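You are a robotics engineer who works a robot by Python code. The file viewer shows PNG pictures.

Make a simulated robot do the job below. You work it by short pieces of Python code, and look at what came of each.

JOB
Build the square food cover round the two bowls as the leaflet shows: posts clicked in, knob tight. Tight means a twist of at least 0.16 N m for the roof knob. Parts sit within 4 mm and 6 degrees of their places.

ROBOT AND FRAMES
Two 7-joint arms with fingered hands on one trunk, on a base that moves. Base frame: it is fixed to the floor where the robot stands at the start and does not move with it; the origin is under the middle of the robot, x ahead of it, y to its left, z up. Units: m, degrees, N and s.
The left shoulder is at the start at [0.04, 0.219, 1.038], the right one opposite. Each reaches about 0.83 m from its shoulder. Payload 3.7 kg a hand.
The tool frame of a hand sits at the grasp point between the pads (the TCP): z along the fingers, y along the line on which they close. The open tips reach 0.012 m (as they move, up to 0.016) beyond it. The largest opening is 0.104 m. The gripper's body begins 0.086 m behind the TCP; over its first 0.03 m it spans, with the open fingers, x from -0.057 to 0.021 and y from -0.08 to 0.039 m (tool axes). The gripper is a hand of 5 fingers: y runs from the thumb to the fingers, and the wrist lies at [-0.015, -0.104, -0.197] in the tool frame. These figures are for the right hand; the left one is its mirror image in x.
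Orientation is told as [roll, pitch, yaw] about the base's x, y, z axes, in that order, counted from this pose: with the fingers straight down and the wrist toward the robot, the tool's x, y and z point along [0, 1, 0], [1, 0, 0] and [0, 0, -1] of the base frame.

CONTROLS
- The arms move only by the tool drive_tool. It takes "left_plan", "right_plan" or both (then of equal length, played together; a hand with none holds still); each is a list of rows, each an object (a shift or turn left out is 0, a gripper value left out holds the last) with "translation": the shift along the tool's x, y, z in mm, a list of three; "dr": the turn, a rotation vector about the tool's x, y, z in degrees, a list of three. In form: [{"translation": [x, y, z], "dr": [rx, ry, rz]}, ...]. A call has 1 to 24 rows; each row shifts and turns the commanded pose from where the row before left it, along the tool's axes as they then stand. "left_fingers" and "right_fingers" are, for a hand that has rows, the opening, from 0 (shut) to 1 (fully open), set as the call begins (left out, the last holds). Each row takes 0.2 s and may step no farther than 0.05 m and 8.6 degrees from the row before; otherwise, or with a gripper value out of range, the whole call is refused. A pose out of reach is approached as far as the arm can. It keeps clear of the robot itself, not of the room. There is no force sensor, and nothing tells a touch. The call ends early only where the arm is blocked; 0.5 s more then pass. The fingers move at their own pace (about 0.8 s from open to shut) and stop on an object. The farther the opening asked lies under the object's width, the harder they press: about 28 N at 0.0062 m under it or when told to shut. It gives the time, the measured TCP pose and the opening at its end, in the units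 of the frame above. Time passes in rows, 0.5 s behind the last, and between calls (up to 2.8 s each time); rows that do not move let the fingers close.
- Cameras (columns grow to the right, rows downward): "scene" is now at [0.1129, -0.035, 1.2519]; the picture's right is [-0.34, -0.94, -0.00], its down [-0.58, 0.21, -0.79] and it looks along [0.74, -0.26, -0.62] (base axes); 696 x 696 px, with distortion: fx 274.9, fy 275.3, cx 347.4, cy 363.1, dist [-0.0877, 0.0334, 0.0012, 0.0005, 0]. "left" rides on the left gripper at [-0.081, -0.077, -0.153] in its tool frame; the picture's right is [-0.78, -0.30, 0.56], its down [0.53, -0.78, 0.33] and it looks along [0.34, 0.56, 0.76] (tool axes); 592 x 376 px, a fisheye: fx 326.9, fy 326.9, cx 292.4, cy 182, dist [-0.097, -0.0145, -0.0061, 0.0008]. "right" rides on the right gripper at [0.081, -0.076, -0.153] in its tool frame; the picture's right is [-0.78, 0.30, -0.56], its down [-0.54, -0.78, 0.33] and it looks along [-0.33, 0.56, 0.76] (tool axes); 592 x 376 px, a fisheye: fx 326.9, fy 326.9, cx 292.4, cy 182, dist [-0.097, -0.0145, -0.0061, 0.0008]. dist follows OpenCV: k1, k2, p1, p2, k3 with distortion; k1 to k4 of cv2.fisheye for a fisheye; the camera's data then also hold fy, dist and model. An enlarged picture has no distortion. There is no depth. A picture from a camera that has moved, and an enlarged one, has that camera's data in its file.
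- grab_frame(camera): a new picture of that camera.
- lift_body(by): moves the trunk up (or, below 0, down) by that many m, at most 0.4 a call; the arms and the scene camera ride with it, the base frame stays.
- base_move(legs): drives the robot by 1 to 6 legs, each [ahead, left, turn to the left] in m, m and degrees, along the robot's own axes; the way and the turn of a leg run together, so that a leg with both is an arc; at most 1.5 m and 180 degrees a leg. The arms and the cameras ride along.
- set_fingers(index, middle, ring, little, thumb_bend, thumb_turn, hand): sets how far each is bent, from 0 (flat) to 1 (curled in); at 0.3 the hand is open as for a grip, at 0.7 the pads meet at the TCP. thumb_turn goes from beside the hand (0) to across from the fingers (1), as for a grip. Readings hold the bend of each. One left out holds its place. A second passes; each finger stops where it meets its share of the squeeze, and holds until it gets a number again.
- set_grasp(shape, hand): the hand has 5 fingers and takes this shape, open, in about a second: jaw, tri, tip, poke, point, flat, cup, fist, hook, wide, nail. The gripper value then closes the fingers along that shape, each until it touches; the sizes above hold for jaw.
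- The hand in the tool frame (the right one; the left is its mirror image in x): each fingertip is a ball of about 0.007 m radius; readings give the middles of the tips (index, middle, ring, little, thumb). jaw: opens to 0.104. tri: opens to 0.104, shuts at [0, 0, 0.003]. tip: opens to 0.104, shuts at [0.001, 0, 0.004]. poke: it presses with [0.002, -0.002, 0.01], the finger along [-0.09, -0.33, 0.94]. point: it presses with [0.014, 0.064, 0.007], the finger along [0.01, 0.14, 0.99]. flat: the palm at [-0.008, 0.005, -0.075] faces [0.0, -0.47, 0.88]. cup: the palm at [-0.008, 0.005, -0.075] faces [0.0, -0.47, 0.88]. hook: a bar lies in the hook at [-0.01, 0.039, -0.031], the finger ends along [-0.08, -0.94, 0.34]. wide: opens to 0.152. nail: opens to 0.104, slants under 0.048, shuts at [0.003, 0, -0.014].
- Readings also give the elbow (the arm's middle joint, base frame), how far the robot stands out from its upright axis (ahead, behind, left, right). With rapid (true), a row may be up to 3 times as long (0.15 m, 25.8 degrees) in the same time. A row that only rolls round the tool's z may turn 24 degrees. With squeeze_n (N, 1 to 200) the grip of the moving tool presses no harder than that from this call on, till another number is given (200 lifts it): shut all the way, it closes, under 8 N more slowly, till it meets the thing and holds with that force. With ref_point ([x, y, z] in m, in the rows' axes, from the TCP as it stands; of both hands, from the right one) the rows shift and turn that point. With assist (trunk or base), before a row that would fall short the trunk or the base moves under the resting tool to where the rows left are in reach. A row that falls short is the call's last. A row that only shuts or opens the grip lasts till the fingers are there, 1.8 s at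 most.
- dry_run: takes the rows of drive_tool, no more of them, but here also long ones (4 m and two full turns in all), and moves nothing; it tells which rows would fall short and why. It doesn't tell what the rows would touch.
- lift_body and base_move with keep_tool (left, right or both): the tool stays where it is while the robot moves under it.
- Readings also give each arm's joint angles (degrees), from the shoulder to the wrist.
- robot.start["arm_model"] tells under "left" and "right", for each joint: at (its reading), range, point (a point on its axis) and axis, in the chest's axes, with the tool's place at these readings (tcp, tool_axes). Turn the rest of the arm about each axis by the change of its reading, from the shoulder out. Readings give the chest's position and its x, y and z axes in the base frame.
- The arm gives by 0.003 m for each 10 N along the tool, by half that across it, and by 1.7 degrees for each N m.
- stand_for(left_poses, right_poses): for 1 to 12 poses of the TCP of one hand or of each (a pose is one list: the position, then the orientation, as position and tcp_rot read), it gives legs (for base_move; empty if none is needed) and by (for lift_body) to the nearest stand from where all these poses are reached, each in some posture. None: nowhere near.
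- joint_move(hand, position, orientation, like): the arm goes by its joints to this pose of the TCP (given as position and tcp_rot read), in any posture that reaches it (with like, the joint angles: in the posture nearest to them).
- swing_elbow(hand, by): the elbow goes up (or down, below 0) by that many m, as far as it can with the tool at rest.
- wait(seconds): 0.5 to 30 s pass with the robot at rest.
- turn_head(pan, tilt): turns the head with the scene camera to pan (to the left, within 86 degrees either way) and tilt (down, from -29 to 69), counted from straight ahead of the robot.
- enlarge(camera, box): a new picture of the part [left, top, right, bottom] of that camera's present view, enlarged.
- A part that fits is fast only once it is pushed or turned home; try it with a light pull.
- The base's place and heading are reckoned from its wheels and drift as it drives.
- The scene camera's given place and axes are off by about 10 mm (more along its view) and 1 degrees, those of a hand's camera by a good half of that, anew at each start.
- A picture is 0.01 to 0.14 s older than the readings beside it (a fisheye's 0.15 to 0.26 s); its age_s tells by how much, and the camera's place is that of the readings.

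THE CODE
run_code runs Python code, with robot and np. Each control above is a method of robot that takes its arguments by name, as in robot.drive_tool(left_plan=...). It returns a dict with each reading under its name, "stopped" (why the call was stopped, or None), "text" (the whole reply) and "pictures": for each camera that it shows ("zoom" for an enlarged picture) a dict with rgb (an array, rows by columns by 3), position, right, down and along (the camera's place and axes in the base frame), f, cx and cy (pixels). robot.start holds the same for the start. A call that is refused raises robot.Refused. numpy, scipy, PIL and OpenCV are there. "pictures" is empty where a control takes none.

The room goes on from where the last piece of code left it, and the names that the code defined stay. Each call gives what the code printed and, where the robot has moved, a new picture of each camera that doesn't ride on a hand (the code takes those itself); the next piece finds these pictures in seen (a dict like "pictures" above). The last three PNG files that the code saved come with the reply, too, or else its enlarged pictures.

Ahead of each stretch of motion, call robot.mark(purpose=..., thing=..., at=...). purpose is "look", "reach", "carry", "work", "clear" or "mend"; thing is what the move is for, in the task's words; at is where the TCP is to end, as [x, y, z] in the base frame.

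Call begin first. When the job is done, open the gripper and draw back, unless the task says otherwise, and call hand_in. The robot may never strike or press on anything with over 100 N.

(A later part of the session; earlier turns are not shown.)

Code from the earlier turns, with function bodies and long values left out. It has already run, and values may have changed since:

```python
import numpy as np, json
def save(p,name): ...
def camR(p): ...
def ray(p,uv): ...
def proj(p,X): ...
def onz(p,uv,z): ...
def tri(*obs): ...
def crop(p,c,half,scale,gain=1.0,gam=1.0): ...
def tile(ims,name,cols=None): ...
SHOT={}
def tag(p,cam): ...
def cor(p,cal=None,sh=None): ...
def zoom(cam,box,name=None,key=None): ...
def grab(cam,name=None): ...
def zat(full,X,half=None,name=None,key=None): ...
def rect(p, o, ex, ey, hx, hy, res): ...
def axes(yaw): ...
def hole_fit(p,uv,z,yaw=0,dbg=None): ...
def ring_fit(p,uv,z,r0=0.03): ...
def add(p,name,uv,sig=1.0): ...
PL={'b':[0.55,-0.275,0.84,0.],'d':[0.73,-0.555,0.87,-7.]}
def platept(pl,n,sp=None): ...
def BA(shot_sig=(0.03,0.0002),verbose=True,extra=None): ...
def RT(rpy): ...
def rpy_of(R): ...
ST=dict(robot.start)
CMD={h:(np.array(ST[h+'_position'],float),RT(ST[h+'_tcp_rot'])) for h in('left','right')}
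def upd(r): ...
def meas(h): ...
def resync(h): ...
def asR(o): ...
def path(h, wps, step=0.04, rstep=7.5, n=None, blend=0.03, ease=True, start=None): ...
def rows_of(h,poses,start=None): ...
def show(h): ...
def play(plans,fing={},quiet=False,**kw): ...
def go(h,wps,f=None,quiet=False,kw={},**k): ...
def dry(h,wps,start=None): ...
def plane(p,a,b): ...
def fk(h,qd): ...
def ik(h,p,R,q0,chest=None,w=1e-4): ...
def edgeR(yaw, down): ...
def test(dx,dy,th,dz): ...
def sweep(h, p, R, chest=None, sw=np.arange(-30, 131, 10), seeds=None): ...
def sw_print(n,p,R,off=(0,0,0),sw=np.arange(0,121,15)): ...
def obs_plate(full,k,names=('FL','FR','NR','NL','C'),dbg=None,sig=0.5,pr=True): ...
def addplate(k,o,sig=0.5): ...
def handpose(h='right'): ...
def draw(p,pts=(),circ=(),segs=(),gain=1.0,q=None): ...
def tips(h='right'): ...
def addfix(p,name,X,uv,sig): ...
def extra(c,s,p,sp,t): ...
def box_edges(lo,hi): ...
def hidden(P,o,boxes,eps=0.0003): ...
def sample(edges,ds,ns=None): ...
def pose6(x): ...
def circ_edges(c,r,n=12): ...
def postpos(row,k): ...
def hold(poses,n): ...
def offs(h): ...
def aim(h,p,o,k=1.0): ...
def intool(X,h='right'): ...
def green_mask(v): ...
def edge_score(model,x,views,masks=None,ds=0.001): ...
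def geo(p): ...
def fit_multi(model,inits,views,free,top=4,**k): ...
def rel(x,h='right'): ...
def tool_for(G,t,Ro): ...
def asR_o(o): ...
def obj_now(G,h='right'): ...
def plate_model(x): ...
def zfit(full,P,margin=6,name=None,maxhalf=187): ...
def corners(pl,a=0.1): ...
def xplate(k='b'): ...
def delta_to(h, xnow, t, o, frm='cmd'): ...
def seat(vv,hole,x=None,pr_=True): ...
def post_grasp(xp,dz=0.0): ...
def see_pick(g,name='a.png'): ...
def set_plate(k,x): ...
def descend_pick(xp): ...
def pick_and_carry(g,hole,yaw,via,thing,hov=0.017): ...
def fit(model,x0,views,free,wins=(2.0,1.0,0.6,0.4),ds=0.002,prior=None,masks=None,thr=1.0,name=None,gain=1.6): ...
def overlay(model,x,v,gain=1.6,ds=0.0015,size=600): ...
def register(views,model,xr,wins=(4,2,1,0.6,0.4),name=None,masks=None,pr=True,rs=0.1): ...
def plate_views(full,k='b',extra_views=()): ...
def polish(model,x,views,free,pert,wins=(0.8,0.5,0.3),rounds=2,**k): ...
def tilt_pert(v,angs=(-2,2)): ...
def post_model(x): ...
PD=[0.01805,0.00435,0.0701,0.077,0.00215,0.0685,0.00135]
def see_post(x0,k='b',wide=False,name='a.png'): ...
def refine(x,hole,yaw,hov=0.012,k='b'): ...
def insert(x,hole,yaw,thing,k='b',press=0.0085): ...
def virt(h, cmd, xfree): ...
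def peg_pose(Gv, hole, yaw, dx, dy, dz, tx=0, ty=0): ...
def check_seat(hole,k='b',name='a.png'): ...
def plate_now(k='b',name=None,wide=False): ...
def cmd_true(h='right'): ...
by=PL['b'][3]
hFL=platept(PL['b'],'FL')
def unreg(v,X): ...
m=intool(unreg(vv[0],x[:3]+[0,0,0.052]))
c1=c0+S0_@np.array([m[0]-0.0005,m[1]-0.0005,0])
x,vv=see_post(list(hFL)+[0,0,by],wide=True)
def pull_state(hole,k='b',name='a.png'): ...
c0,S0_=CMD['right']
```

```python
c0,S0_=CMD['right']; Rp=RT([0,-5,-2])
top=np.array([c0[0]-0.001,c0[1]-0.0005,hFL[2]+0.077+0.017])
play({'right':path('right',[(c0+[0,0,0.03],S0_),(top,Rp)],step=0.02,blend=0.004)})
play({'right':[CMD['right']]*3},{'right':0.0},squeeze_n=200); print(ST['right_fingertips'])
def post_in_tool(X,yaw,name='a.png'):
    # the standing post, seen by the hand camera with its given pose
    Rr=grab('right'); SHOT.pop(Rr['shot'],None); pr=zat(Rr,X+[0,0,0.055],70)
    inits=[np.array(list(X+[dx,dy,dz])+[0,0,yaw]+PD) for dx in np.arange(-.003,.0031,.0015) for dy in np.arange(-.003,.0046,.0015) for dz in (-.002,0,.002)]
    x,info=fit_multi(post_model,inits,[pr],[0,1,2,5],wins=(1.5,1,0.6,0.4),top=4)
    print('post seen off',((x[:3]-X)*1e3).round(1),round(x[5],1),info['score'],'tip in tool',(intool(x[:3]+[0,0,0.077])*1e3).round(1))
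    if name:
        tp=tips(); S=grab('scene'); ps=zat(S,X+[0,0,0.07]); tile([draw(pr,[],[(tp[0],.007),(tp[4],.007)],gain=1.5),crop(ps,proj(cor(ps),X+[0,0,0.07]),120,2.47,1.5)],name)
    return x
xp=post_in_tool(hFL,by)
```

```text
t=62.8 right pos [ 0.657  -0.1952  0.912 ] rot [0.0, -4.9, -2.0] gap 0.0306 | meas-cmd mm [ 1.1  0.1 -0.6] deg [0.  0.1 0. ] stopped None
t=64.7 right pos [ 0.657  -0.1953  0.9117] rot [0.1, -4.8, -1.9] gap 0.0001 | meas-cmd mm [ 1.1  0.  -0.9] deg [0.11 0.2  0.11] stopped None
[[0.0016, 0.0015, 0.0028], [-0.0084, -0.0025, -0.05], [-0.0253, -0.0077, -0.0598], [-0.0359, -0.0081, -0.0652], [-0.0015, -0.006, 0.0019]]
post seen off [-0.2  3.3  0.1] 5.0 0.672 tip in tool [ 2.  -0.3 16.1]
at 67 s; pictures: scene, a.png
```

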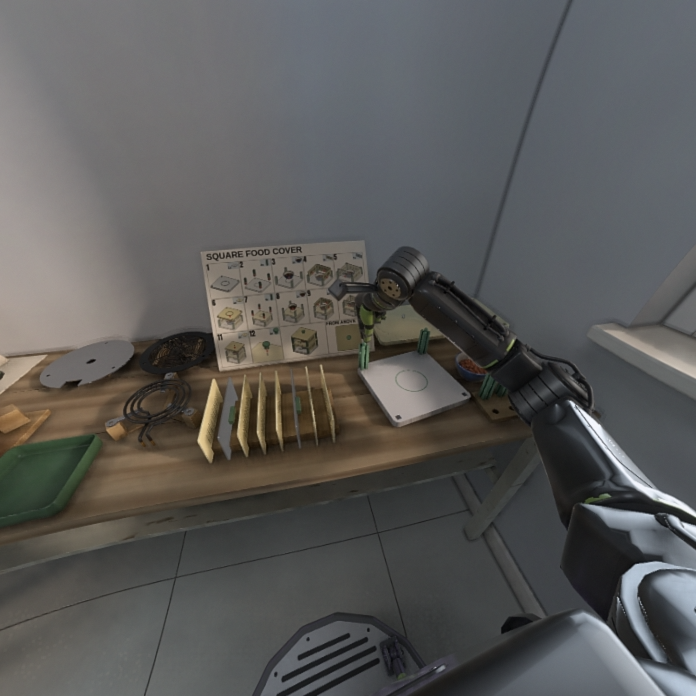

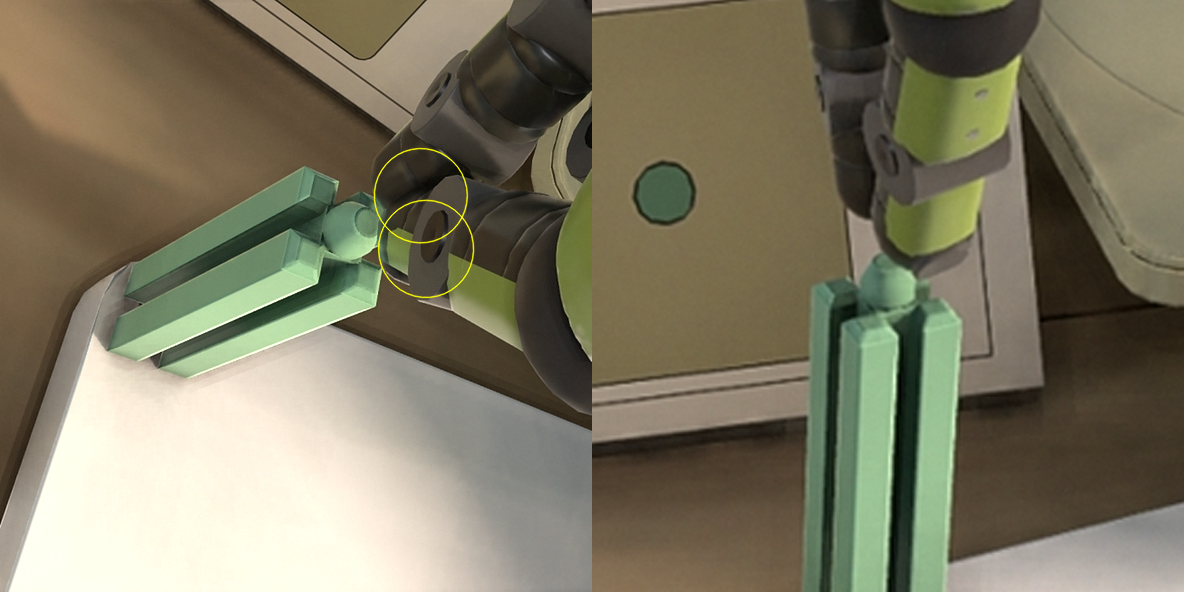

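```python
robot.mark(purpose='work',thing='second post',at=[0.659,-0.193,0.90])
c0,S0_=CMD['right']; c1=c0+S0_@np.array([0.002,0.0022,0]); c1[2]=c0[2]; ctop=c1.copy()
play({'right':hold([(c1+[0,0,-d],S0_) for d in (0.003,0.007,0.011,0.015,0.019)],1)}); print(ST['right_fingertips'])
pull_state(hFL,name='b.png'); Rr=grab('right'); zat(Rr,hFL+[0,0,0.055],70,'a.png');
```

```text
t=68.8 right pos [ 0.6586 -0.1914  0.9036] rot [0.1, -5.7, -1.8] gap 0.0001 | meas-cmd mm [ 0.4  2.  10. ] deg [ 0.08 -0.7   0.21] stopped None
[[0.0027, -0.0001, 0.0029], [-0.0084, -0.0025, -0.05], [-0.0246, -0.0074, -0.0585], [-0.0359, -0.0081, -0.0652], [-0.004, -0.0028, 0.0024]]
plate [-0.1  0.6  2.1] [0.04 1.01 0.05] 0.069 socket moved [-0.2  0.7  0.6]
post-socket [ 0.01  0.02 -0.02] [0.11 1.27 5.86] 0.627
at 69 s; pictures: scene, b.png, a.png
```

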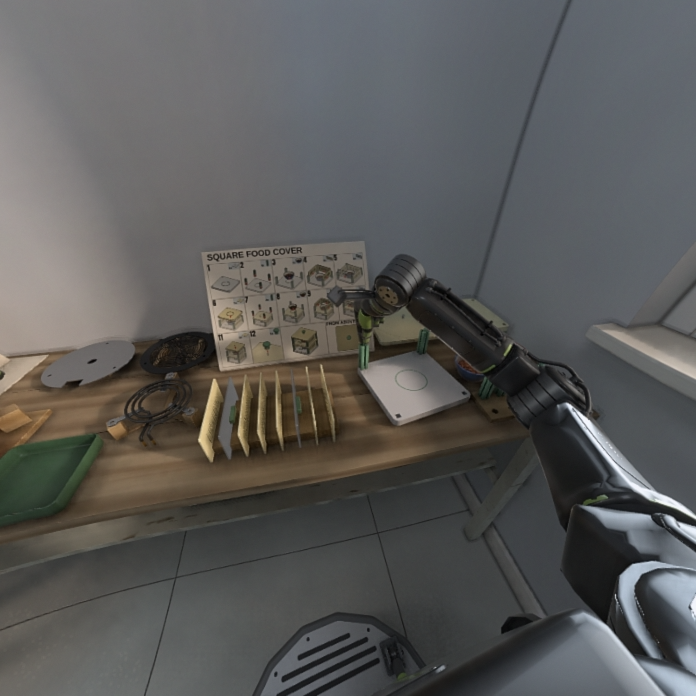

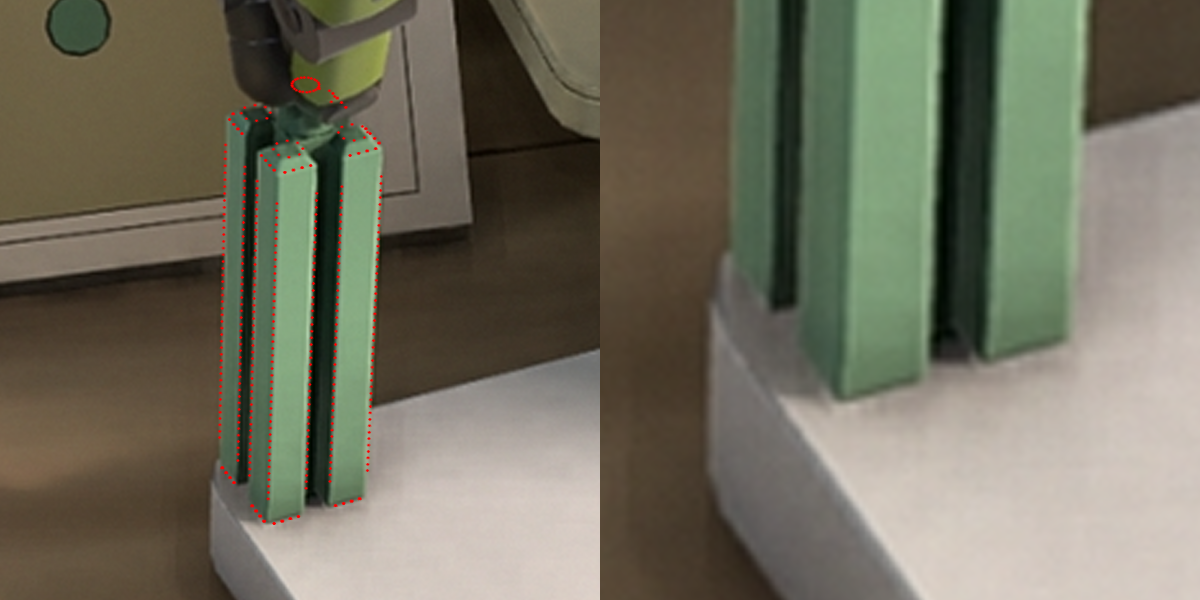

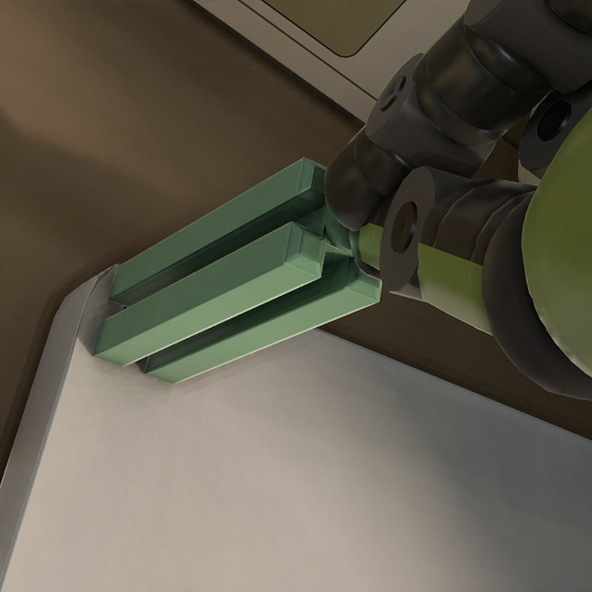

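```python
c0,S0_=CMD['right']
play({'right':[(ctop+[0,0,-0.013],S0_),(ctop+[0,0,-0.006],S0_),(ctop+[0,0,0.001],S0_)]})
pull_state(hFL,name='b.png')
play({'right':[CMD['right']]*3},{'right':0.3},squeeze_n=4)
xb=plate_now(wide=True); set_plate('b',xb); by=PL['b'][3]; hFL=platept(PL['b'],'FL')
xp=post_in_tool(hFL,by)
```

```text
t=69.9 right pos [ 0.6593 -0.1928  0.9139] rot [0.1, -4.8, -1.9] gap 0.0001 | meas-cmd mm [1.1 0.6 0.3] deg [0.11 0.2  0.11] stopped None
plate [-0.3  0.5  0.4] [ 0.04 -0.05  0.06] 0.081 socket moved [-0.4  0.6  0.6]
post-socket [0.01 0.03 0.18] [-0.17 -0.28  5.81] 0.645
t=71.4 right pos [ 0.6592 -0.1928  0.9136] rot [0.1, -4.8, -1.9] gap 0.0321 | meas-cmd mm [1.  0.6 0. ] deg [0.11 0.2  0.11] stopped None
plate moved [0.  0.2] 0.0 0.143 0.883
post seen off [-0.2  2.3 -1.1] 4.9 0.649 tip in tool [-1.4 -2.5 19. ]
at 71 s; pictures: scene, b.png, a.png
```

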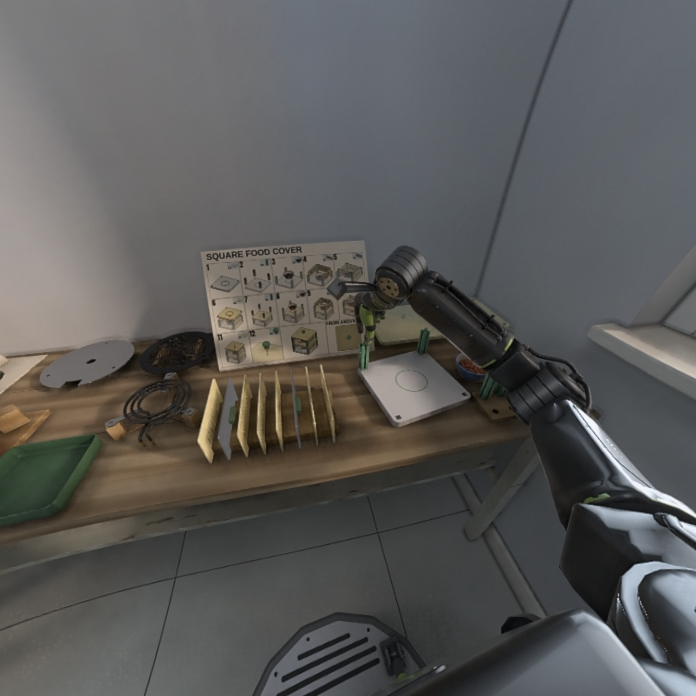

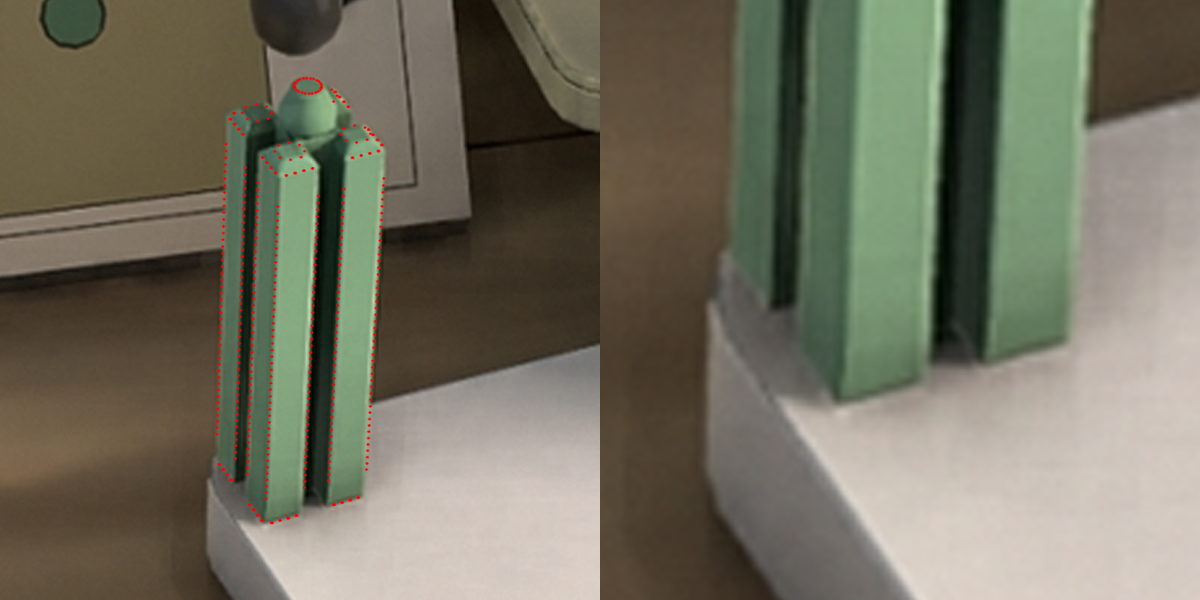

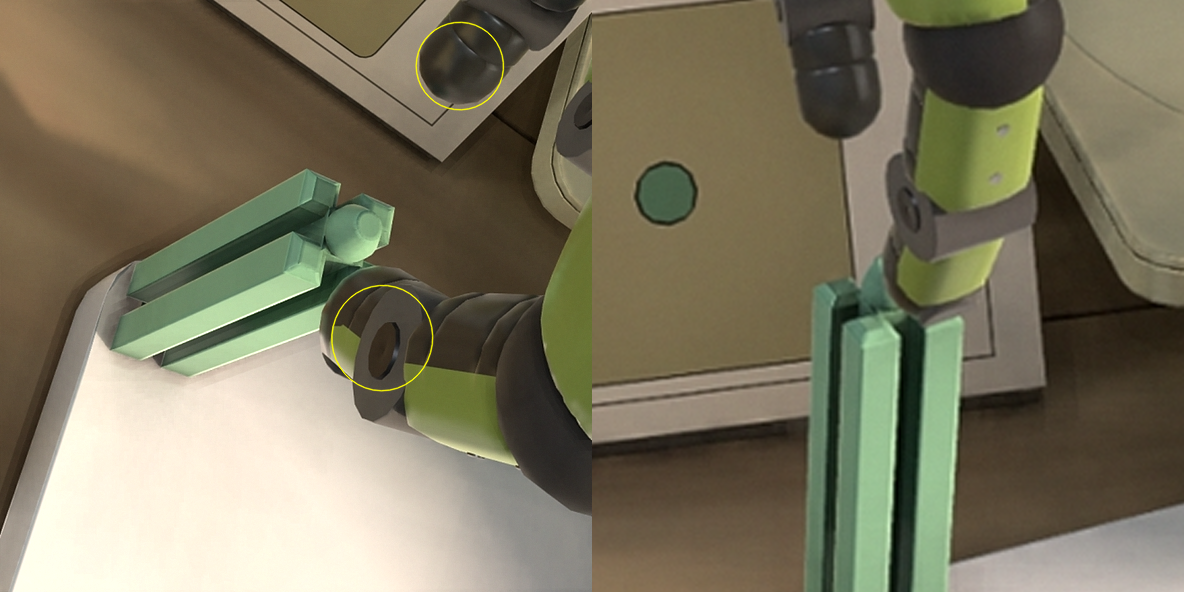

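```python
def light_pull(xp,hole,k='b',back=True):
    m=intool(xp[:3]+[0,0,0.058]); c0,S0_=CMD['right']; c1=c0+S0_@(m-[0.0005,-0.001,0.004])
    play({'right':path('right',[((c1[0],c1[1],c0[2]-0.008),S0_),(c1,S0_)],step=0.015,blend=0.004)},quiet=True)
    play({'right':[(c1,S0_)]*3},{'right':0.0},squeeze_n=4,quiet=True)
    play({'right':hold([(c1+[0,0,0.002],S0_),(c1+[0,0,0.004],S0_)],1)}); print(ST['right_fingertips']); pull_state(hole,k)
    return c1,S0_
cg=light_pull(xp,hFL)
```

```text
t=75.5 right pos [ 0.6588 -0.1935  0.884 ] rot [0.0, -4.9, -1.8] gap 0.0125 | meas-cmd mm [0.8 1.8 0.5] deg [0.  0.1 0.2] stopped None
[[0.0012, 0.0097, 0.0028], [-0.0097, -0.0028, -0.0551], [-0.0243, -0.0065, -0.0622], [-0.0359, -0.0069, -0.0677], [-0.0002, -0.0154, 0.0031]]
plate [-0.5  0.4  0.6] [ 0.04 -0.06  0.17] 0.083 socket moved [-0.8  0.6  0.8]
post-socket [0.05 0.13 3.65] [0.37 2.02 4.89] 0.497
at 76 s; pictures: scene, a.png
```

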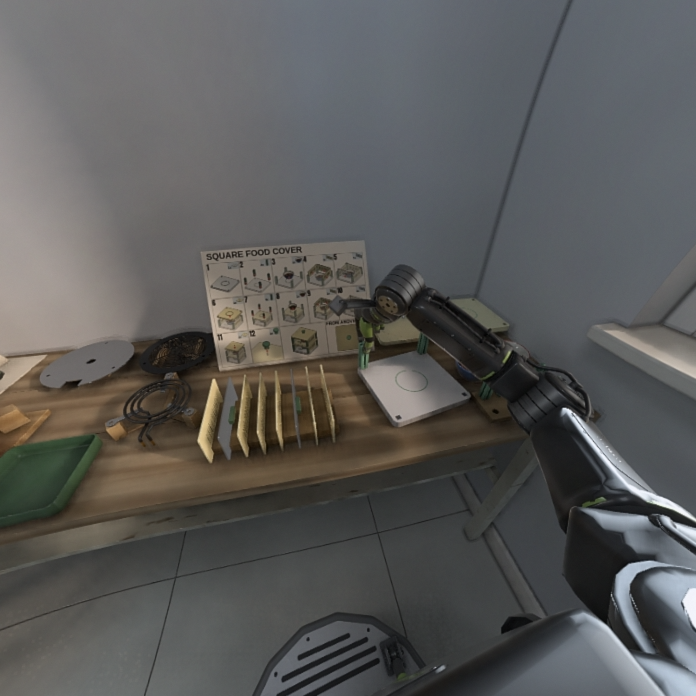

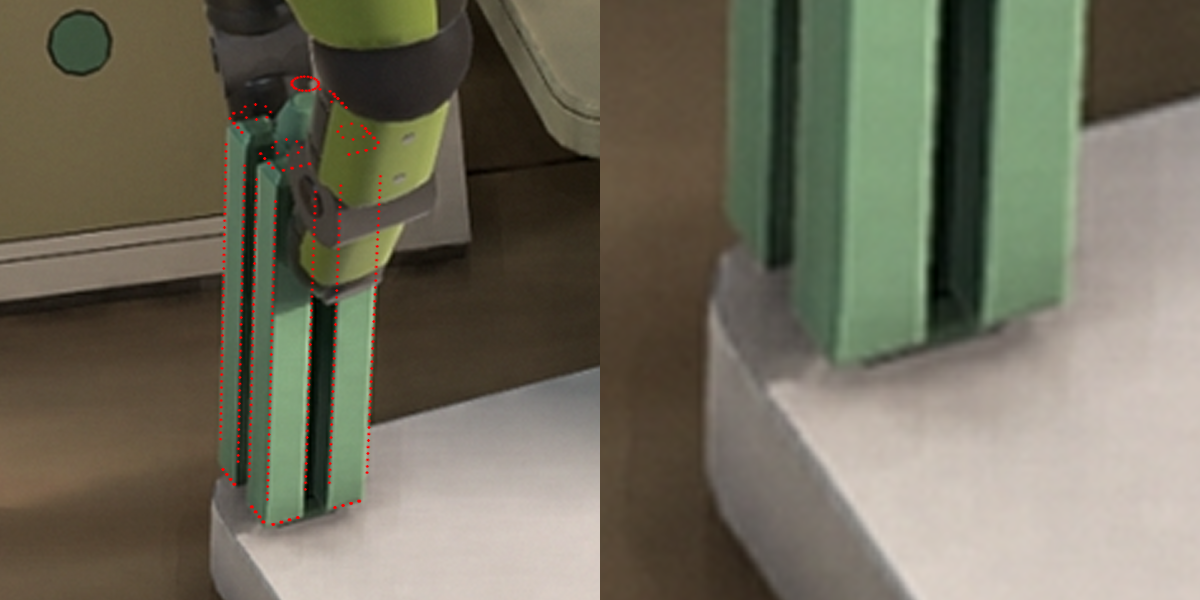

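```python
c1,S0_=cg
play({'right':[(c1+[0,0,0.001],S0_),(c1+[0,0,-0.001],S0_)]},quiet=True)
play({'right':[CMD['right']]*2},{'right':0.36},quiet=True)
hFR=platept(PL['b'],'FR')
robot.mark(purpose='mend',thing='first post',at=[float(hFR[0]),float(hFR[1]),0.88])
hv=np.array([hFR[0]-0.002,hFR[1]+0.002,0.914])
play({'right':hold(path('right',[(c1+[0,0,0.045],S0_),(hv+[0,0,0.012],S0_),(hv,S0_)],step=0.035),3)}); print(ST['right_fingertips'])
xb=plate_now(wide=True); set_plate('b',xb); by=PL['b'][3]; hFL=platept(PL['b'],'FL'); hFR=platept(PL['b'],'FR')
xp=post_in_tool(hFR,by); print(by)
```

```text
t=80.1 right pos [ 0.6673 -0.3672  0.9133] rot [0.2, -4.9, -1.9] gap 0.0389 | meas-cmd mm [-0.8  0.8 -0.7] deg [0.2  0.09 0.12] stopped None
[[-0.0009, 0.0248, 0.0044], [-0.008, -0.0035, -0.0476], [-0.0255, -0.0071, -0.0548], [-0.0358, -0.0088, -0.0625], [0.0004, -0.0265, 0.003]]
plate moved [-0.1  0.1] 0.09 0.13 0.884
post seen off [ 1.5  2.  -1.2] 4.2 0.634 tip in tool [-0.4  2.6 19.3]
3.934547809625024
at 80 s; pictures: scene, a.png
```

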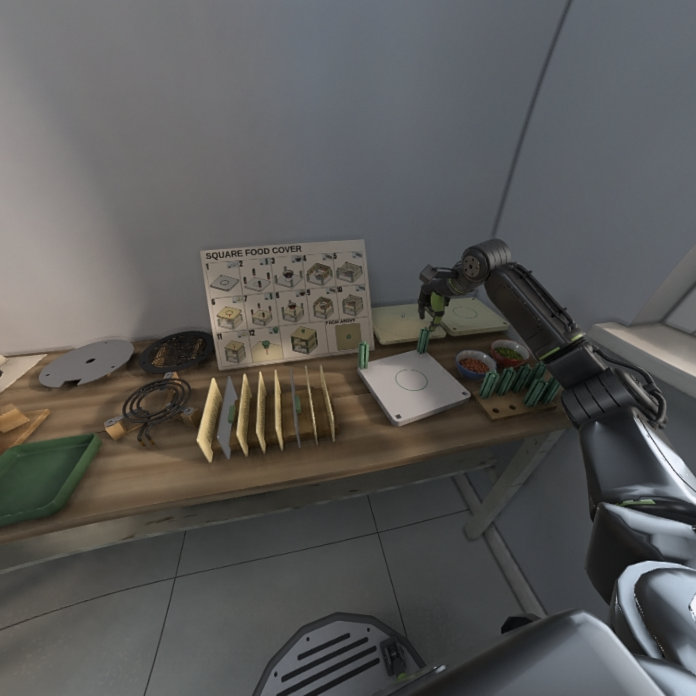

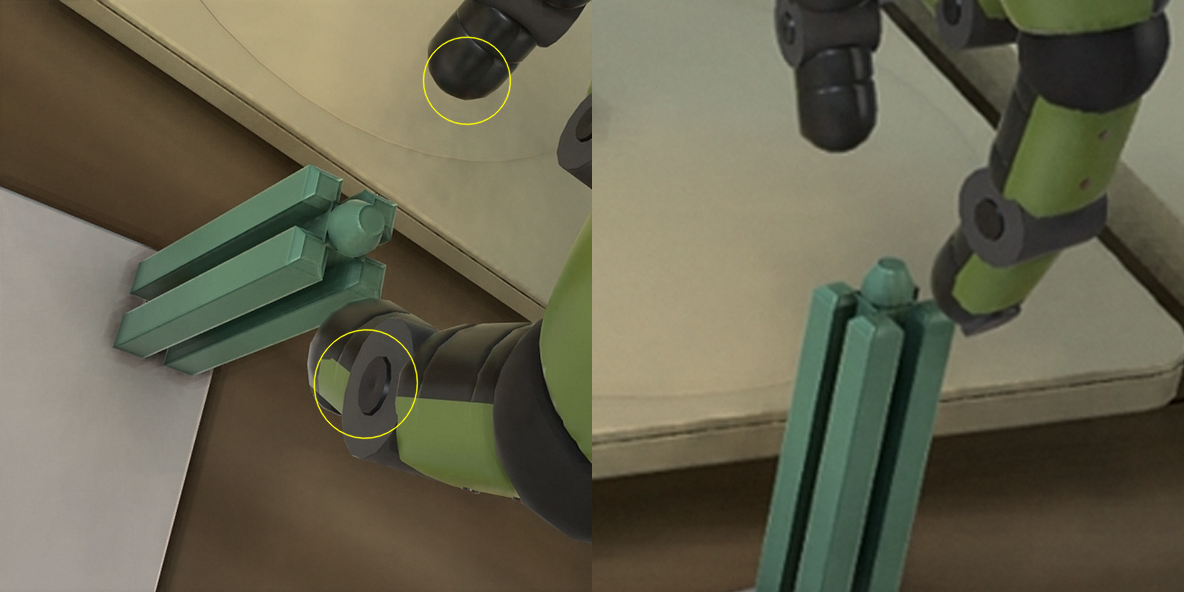

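```python
c0,S0_=CMD['right']; c1=c0+[0.001,0,-0.029]
play({'right':hold(path('right',[(c1,S0_)],step=0.015)+[(c1+[-0.004,0,0],S0_),(c1+[-0.008,0,0],S0_),(c1+[-0.011,0,0],S0_)],2)}); print(ST['right_fingertips'])
xb=plate_now(wide=True); set_plate('b',xb); by=PL['b'][3]; hFL=platept(PL['b'],'FL'); hFR=platept(PL['b'],'FR')
x,vv=see_post(list(hFR)+[0,-2,by],wide=True); print((x[:3]-hFR)*1e3,x[3:6],by)
```

```text
t=81.8 right pos [ 0.6586 -0.3688  0.8843] rot [0.1, -5.0, -2.0] gap 0.0389 | meas-cmd mm [ 0.5 -0.8 -0.7] deg [ 0.1  -0.    0.01] stopped None
[[-0.0009, 0.0248, 0.0044], [-0.008, -0.0035, -0.0476], [-0.0255, -0.0071, -0.0548], [-0.0358, -0.0088, -0.0625], [0.0004, -0.0265, 0.003]]
plate moved [0. 0.] 0.01 0.125 0.883
reg scene seen-ref mm [-0.4  0.3  0.5] deg [ 0.04 -0.02  0.04] 0.081 [836]
reg right seen-ref mm [ 0.5  1.1 -1.6] deg [ 0.08 -0.1   0.16] 0.045 [51, 144, 69, 388, 394, 116, 131]
right [ 0.6702 -0.3696  0.8187 -0.0009 -0.5851  4.1185] 0.724 | scene says along ray mm 0.6 miss [0.1, 0.1] 0.77
[ 0.1456  0.0361 -0.067 ] [-0.0009 -0.5851  4.1185] 3.939995415879342
at 82 s; pictures: scene, a.png
```

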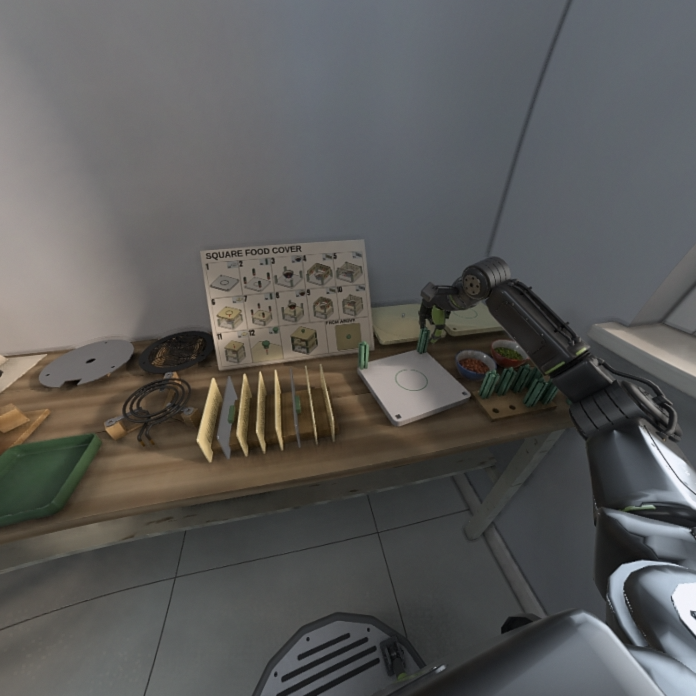

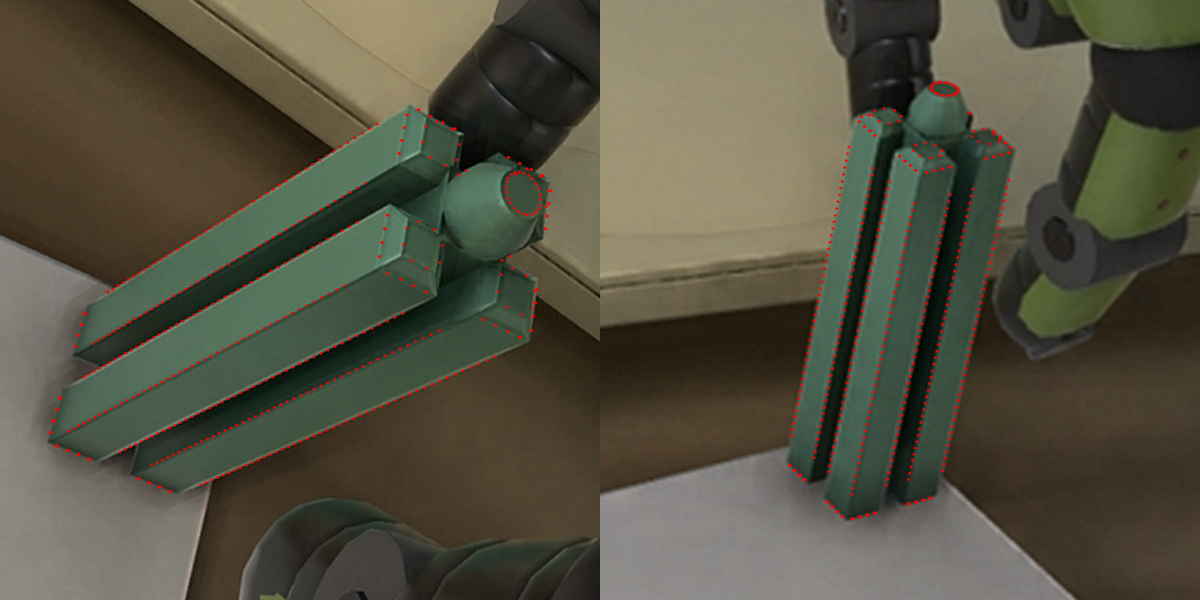

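```python
c0,S0_=CMD['right']
play({'right':hold([(c0+[-0.0035,0,0],S0_)],2)})
xb=plate_now(wide=True); set_plate('b',xb); by=PL['b'][3]; hFL=platept(PL['b'],'FL'); hFR=platept(PL['b'],'FR')
x,vv=see_post(list(hFR)+[0,-2,by],wide=True); print((x[:3]-hFR)*1e3,x[3:6],by)
```

```text
t=83.0 right pos [ 0.6551 -0.3671  0.8854] rot [0.1, -4.9, -2.1] gap 0.0389 | meas-cmd mm [0.5 0.9 0.4] deg [ 0.1   0.1  -0.09] stopped None
plate moved [ 0. -0.] 0.0 0.126 0.882
reg scene seen-ref mm [-0.4  0.4  0.5] deg [ 0.04 -0.01  0.04] 0.079 [847]
reg right seen-ref mm [ 1.3  2.3 -0.1] deg [ 0.01 -0.09  0.07] 0.045 [57, 145, 68, 383, 389, 509, 119, 131]
right [ 0.67   -0.3697  0.8193 -0.0428 -3.5674  3.858 ] 0.712 | scene says along ray mm 0.5 miss [0.2, 0.2] 0.775
[-0.0542 -0.0556  0.582 ] [-0.0428 -3.5674  3.858 ] 3.9425471447575235
at 83 s; pictures: scene, a.png
```

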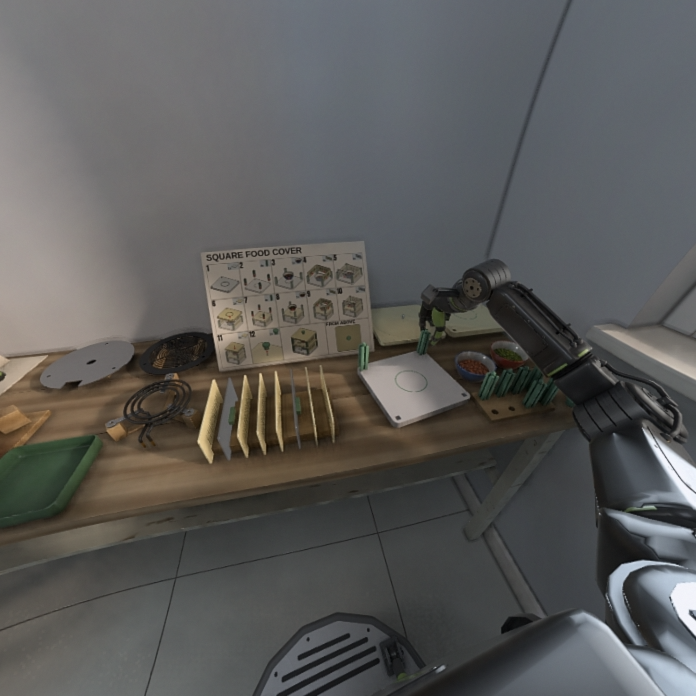

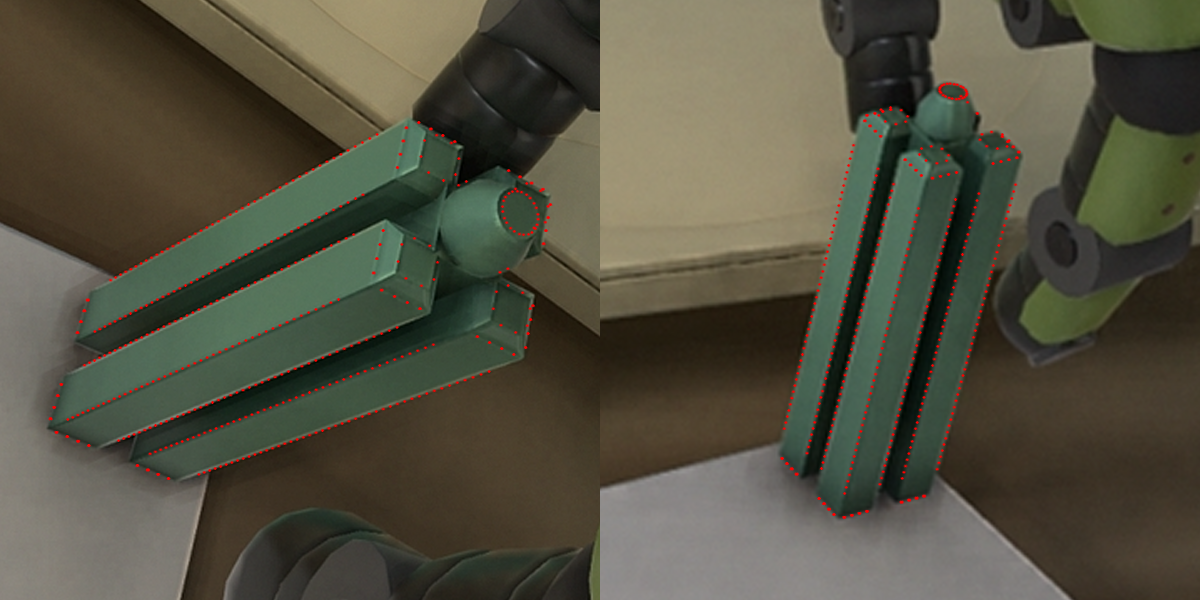

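```python
c0,S0_=CMD['right']; Rp=RT([0,-3,-2])
top=np.array([hFR[0]+0.0025,hFR[1]+0.002,hFR[2]+0.077+0.016])
play({'right':path('right',[(c0+[0.008,0,0.004],S0_),(c0+[0.012,0,0.024],Rp),(top,Rp)],step=0.015,blend=0.004)},quiet=True)
play({'right':[CMD['right']]*4},{'right':0.0},squeeze_n=200); print(ST['right_fingertips'])
xp=post_in_tool(hFR,by)
```

```text
t=87.0 right pos [ 0.6741 -0.3678  0.9111] rot [0.1, -2.9, -1.9] gap 0.0 | meas-cmd mm [ 1.5 -0.1 -0.5] deg [0.1  0.1  0.11] stopped None
[[0.0021, 0.0041, 0.0034], [-0.0079, -0.0026, -0.0543], [-0.026, -0.0069, -0.0618], [-0.0367, -0.0086, -0.0675], [-0.0055, -0.0006, 0.0006]]
post seen off [ 0.2  2.3 -0.4] 4.0 0.637 tip in tool [ 0.3 -4.6 15.8]
at 87 s; pictures: scene, a.png
```

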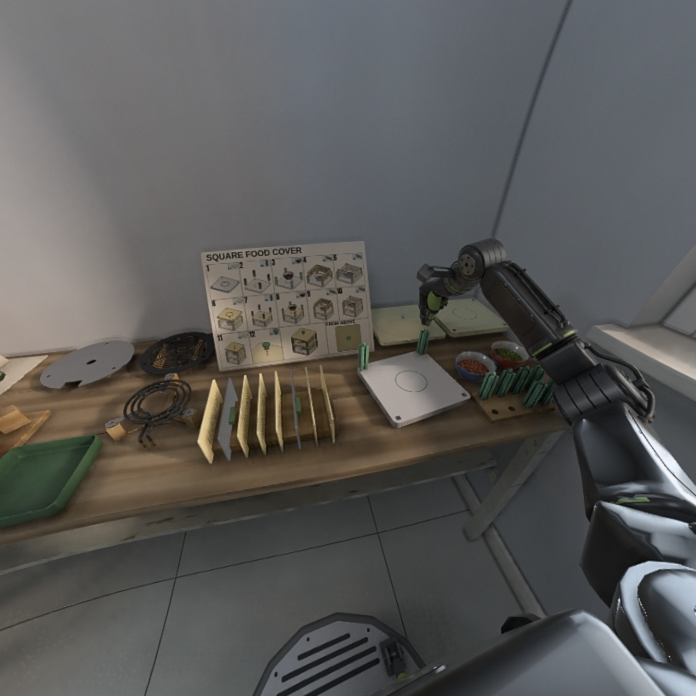

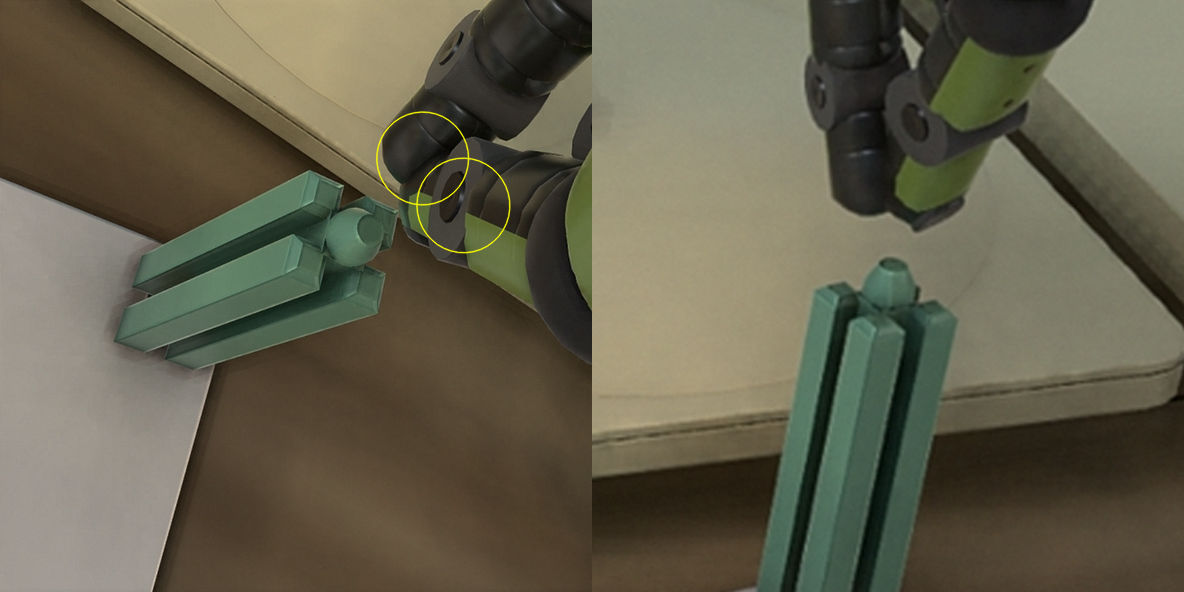

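```python
robot.mark(purpose='work',thing='first post',at=[0.667,-0.367,0.902])
m=intool(xp[:3]+[0,0,0.077]); tp=np.array(ST['right_fingertips']); v=0.62*tp[0]+0.38*tp[4]
c0,S0_=CMD['right']; c1=c0+S0_@np.array([m[0]-v[0],m[1]+0.0004-v[1],0]); c1[2]=c0[2]; ctop=c1.copy(); print((c1-c0)*1e3)
play({'right':hold([(c1+[0,0,-d],S0_) for d in (0.0,0.003,0.007,0.011,0.015,0.019)],1)}); print(ST['right_fingertips'])
pull_state(hFR,name='b.png'); Rr=grab('right'); zat(Rr,hFR+[0,0,0.055],70,'a.png');
```

```text
[-6.4798  1.2979  0.    ]
t=88.6 right pos [ 0.6663 -0.3677  0.8933] rot [0.0, -3.1, -1.9] gap 0.0 | meas-cmd mm [ 0.2 -1.3  0.7] deg [-0.  -0.1  0.1] stopped None
[[0.0052, -0.0119, -0.0048], [-0.009, -0.0011, -0.0591], [-0.0248, -0.0044, -0.0645], [-0.037, -0.0052, -0.0695], [-0.006, 0.0102, -0.0032]]
plate [-0.5  0.4  0.6] [ 0.05 -0.02  0.05] 0.085 socket moved [-0.5  0.4  0.6]
post-socket [0.05 0.07 0.1 ] [-0.17  0.02  3.49] 0.666
at 89 s; pictures: scene, b.png, a.png
```

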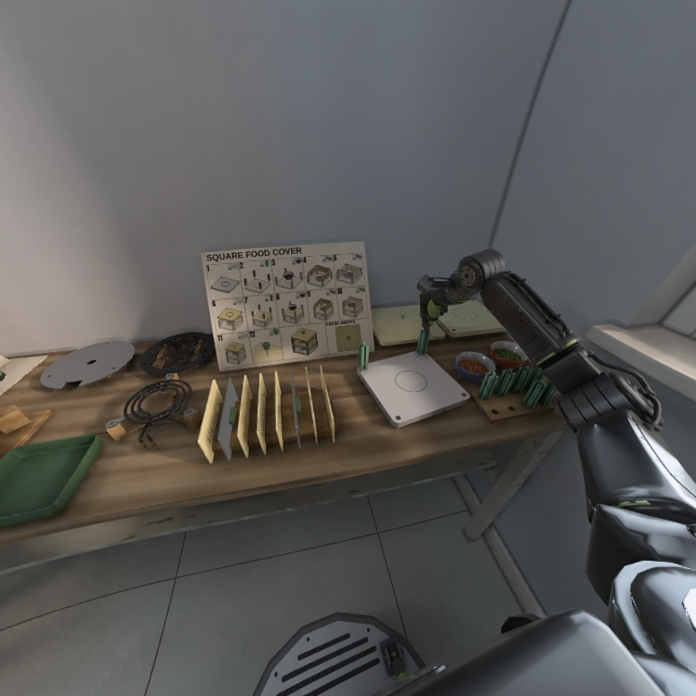

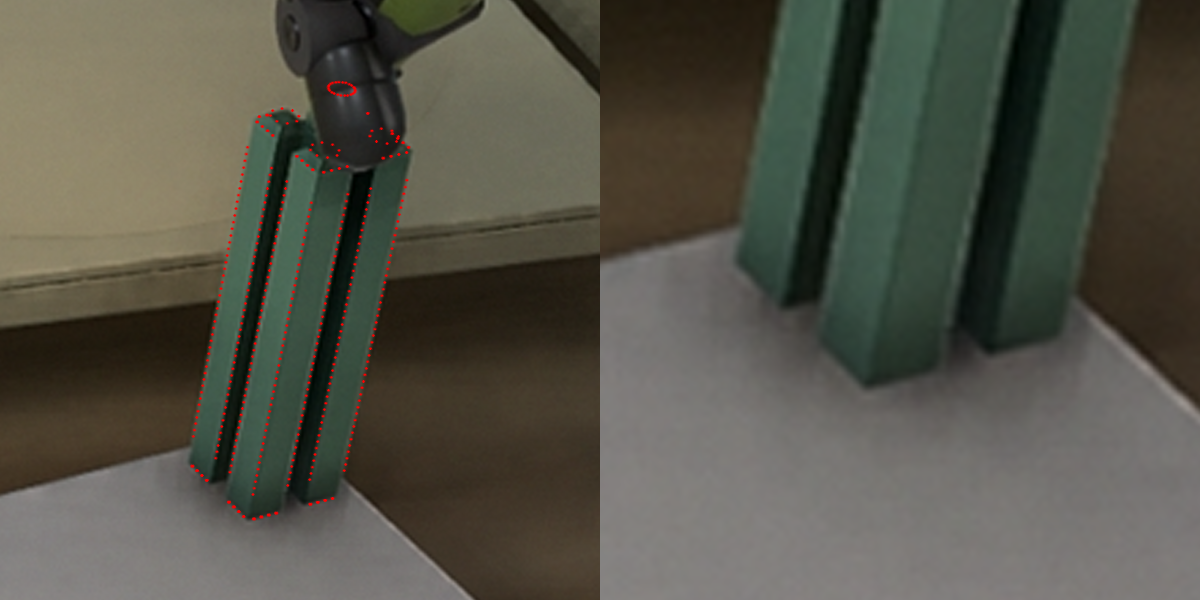

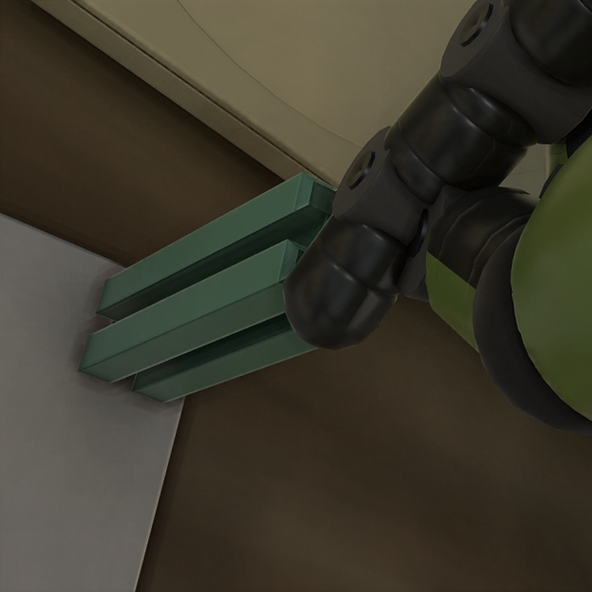

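```python
c0,S0_=CMD['right']
play({'right':path('right',[(ctop+[0,0,0.012],S0_)],step=0.015)},quiet=True)
r=upd(robot.set_grasp(shape='poke',hand='right')); show('right'); print(ST['right_fingertips'],ST['right_bend'])
upd(robot.wait(seconds=0.5)); print(ST['right_fingertips'])
xb=plate_now(); xp=post_in_tool(hFR,by); S=grab('scene'); zat(S,meas('right')[0]+[0,0,0.02],None,'b.png');
```

```text
t=91.3 right pos [ 0.6667 -0.3667  0.924 ] rot [0.2, -2.7, -1.8] gap 0.0 | meas-cmd mm [ 0.6 -0.3  0.4] deg [0.21 0.29 0.21] stopped None
[[0.0016, 0.0028, 0.0044], [-0.0084, -0.0025, -0.0432], [-0.0254, -0.0075, -0.0495], [-0.0386, -0.0095, -0.0548], [0.0104, -0.0007, -0.0384]] [0.7, 0.9, 0.91, 0.92, 1.0, 0.93]
[[0.0039, 0.0006, 0.003], [-0.0089, -0.0049, -0.0472], [-0.0247, -0.0071, -0.0554], [-0.0369, -0.009, -0.0613], [0.007, -0.0028, -0.0409]]
plate moved [-0.  0.] 0.0 0.129 0.879
post seen off [1.3 2.1 0.4] 4.0 0.652 tip in tool [-0.7  3.3 28. ]
at 92 s; pictures: scene, a.png, b.png
```

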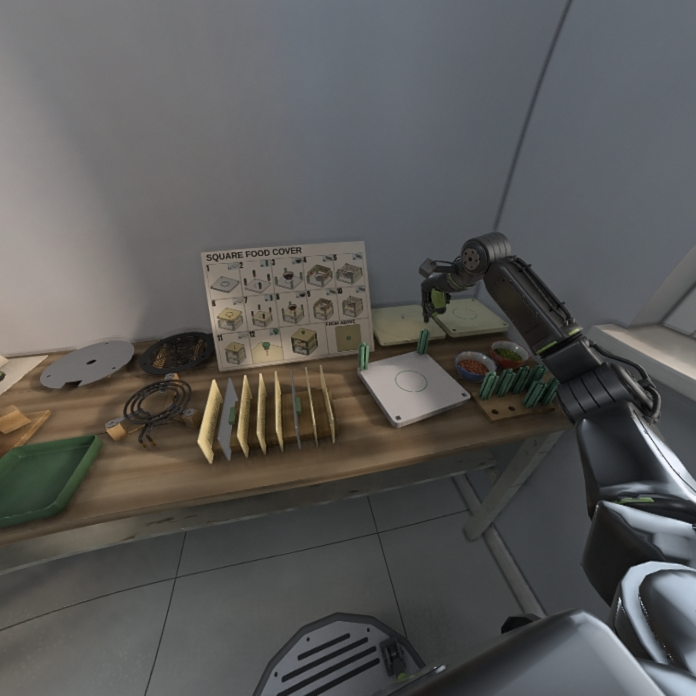

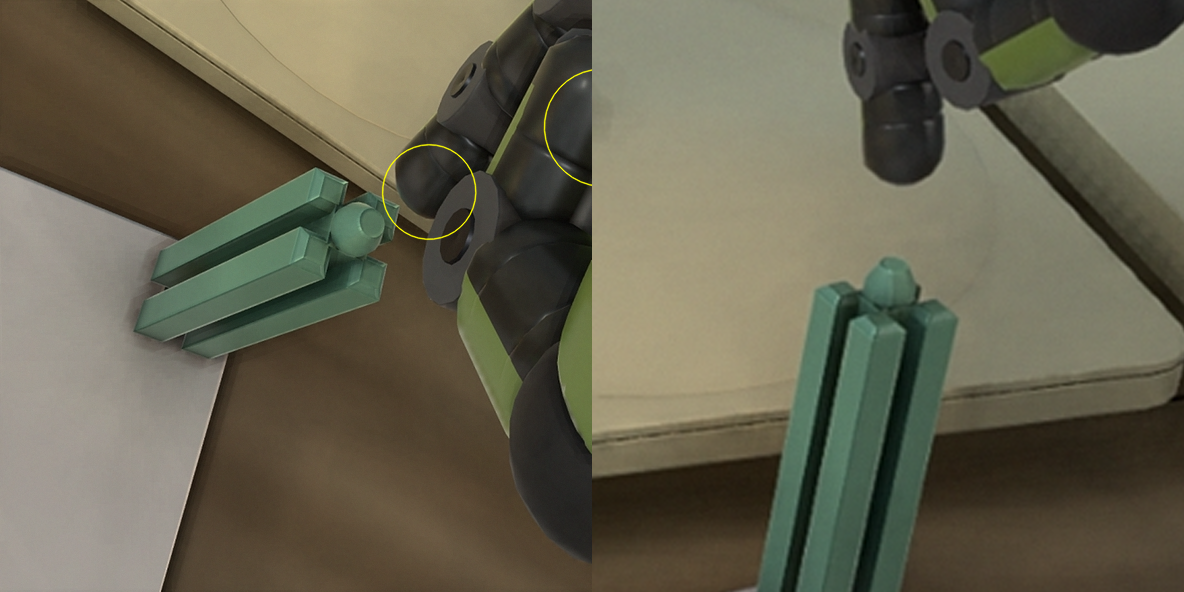

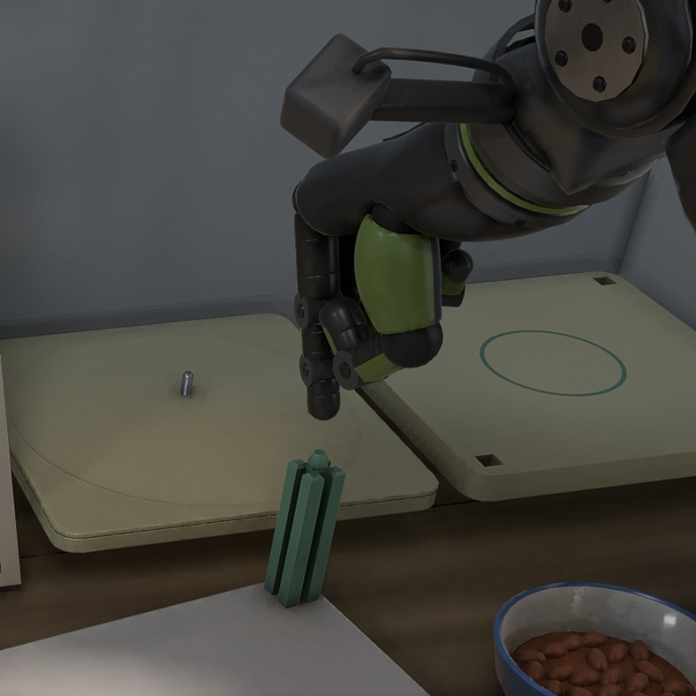

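```python
S=grab('scene'); Rr=grab('right'); tp=tips()
register(plate_views(S),plate_model,xplate()); register(plate_views(Rr),plate_model,xplate())
a=zat(S,tp[0]); b=zat(Rr,tp[0]); ca=proj(cor(a),tp[0]); cb=proj(cor(b),tp[0]); print(ca,cb)
tile([crop(a,ca,50,6,2),crop(b,cb,120,2.5,2.5)],'a.png')
```

```text
reg scene seen-ref mm [-0.4  0.4  0.5] deg [ 0.04 -0.01  0.03] 0.087 [830]
reg right seen-ref mm [1.2 2.1 0.2] deg [-0.01 -0.06  0.09] 0.045 [217, 91, 479, 169, 172]
[338.138  356.9654] [301.761  283.2365]
at 92 s; pictures: a.png
```

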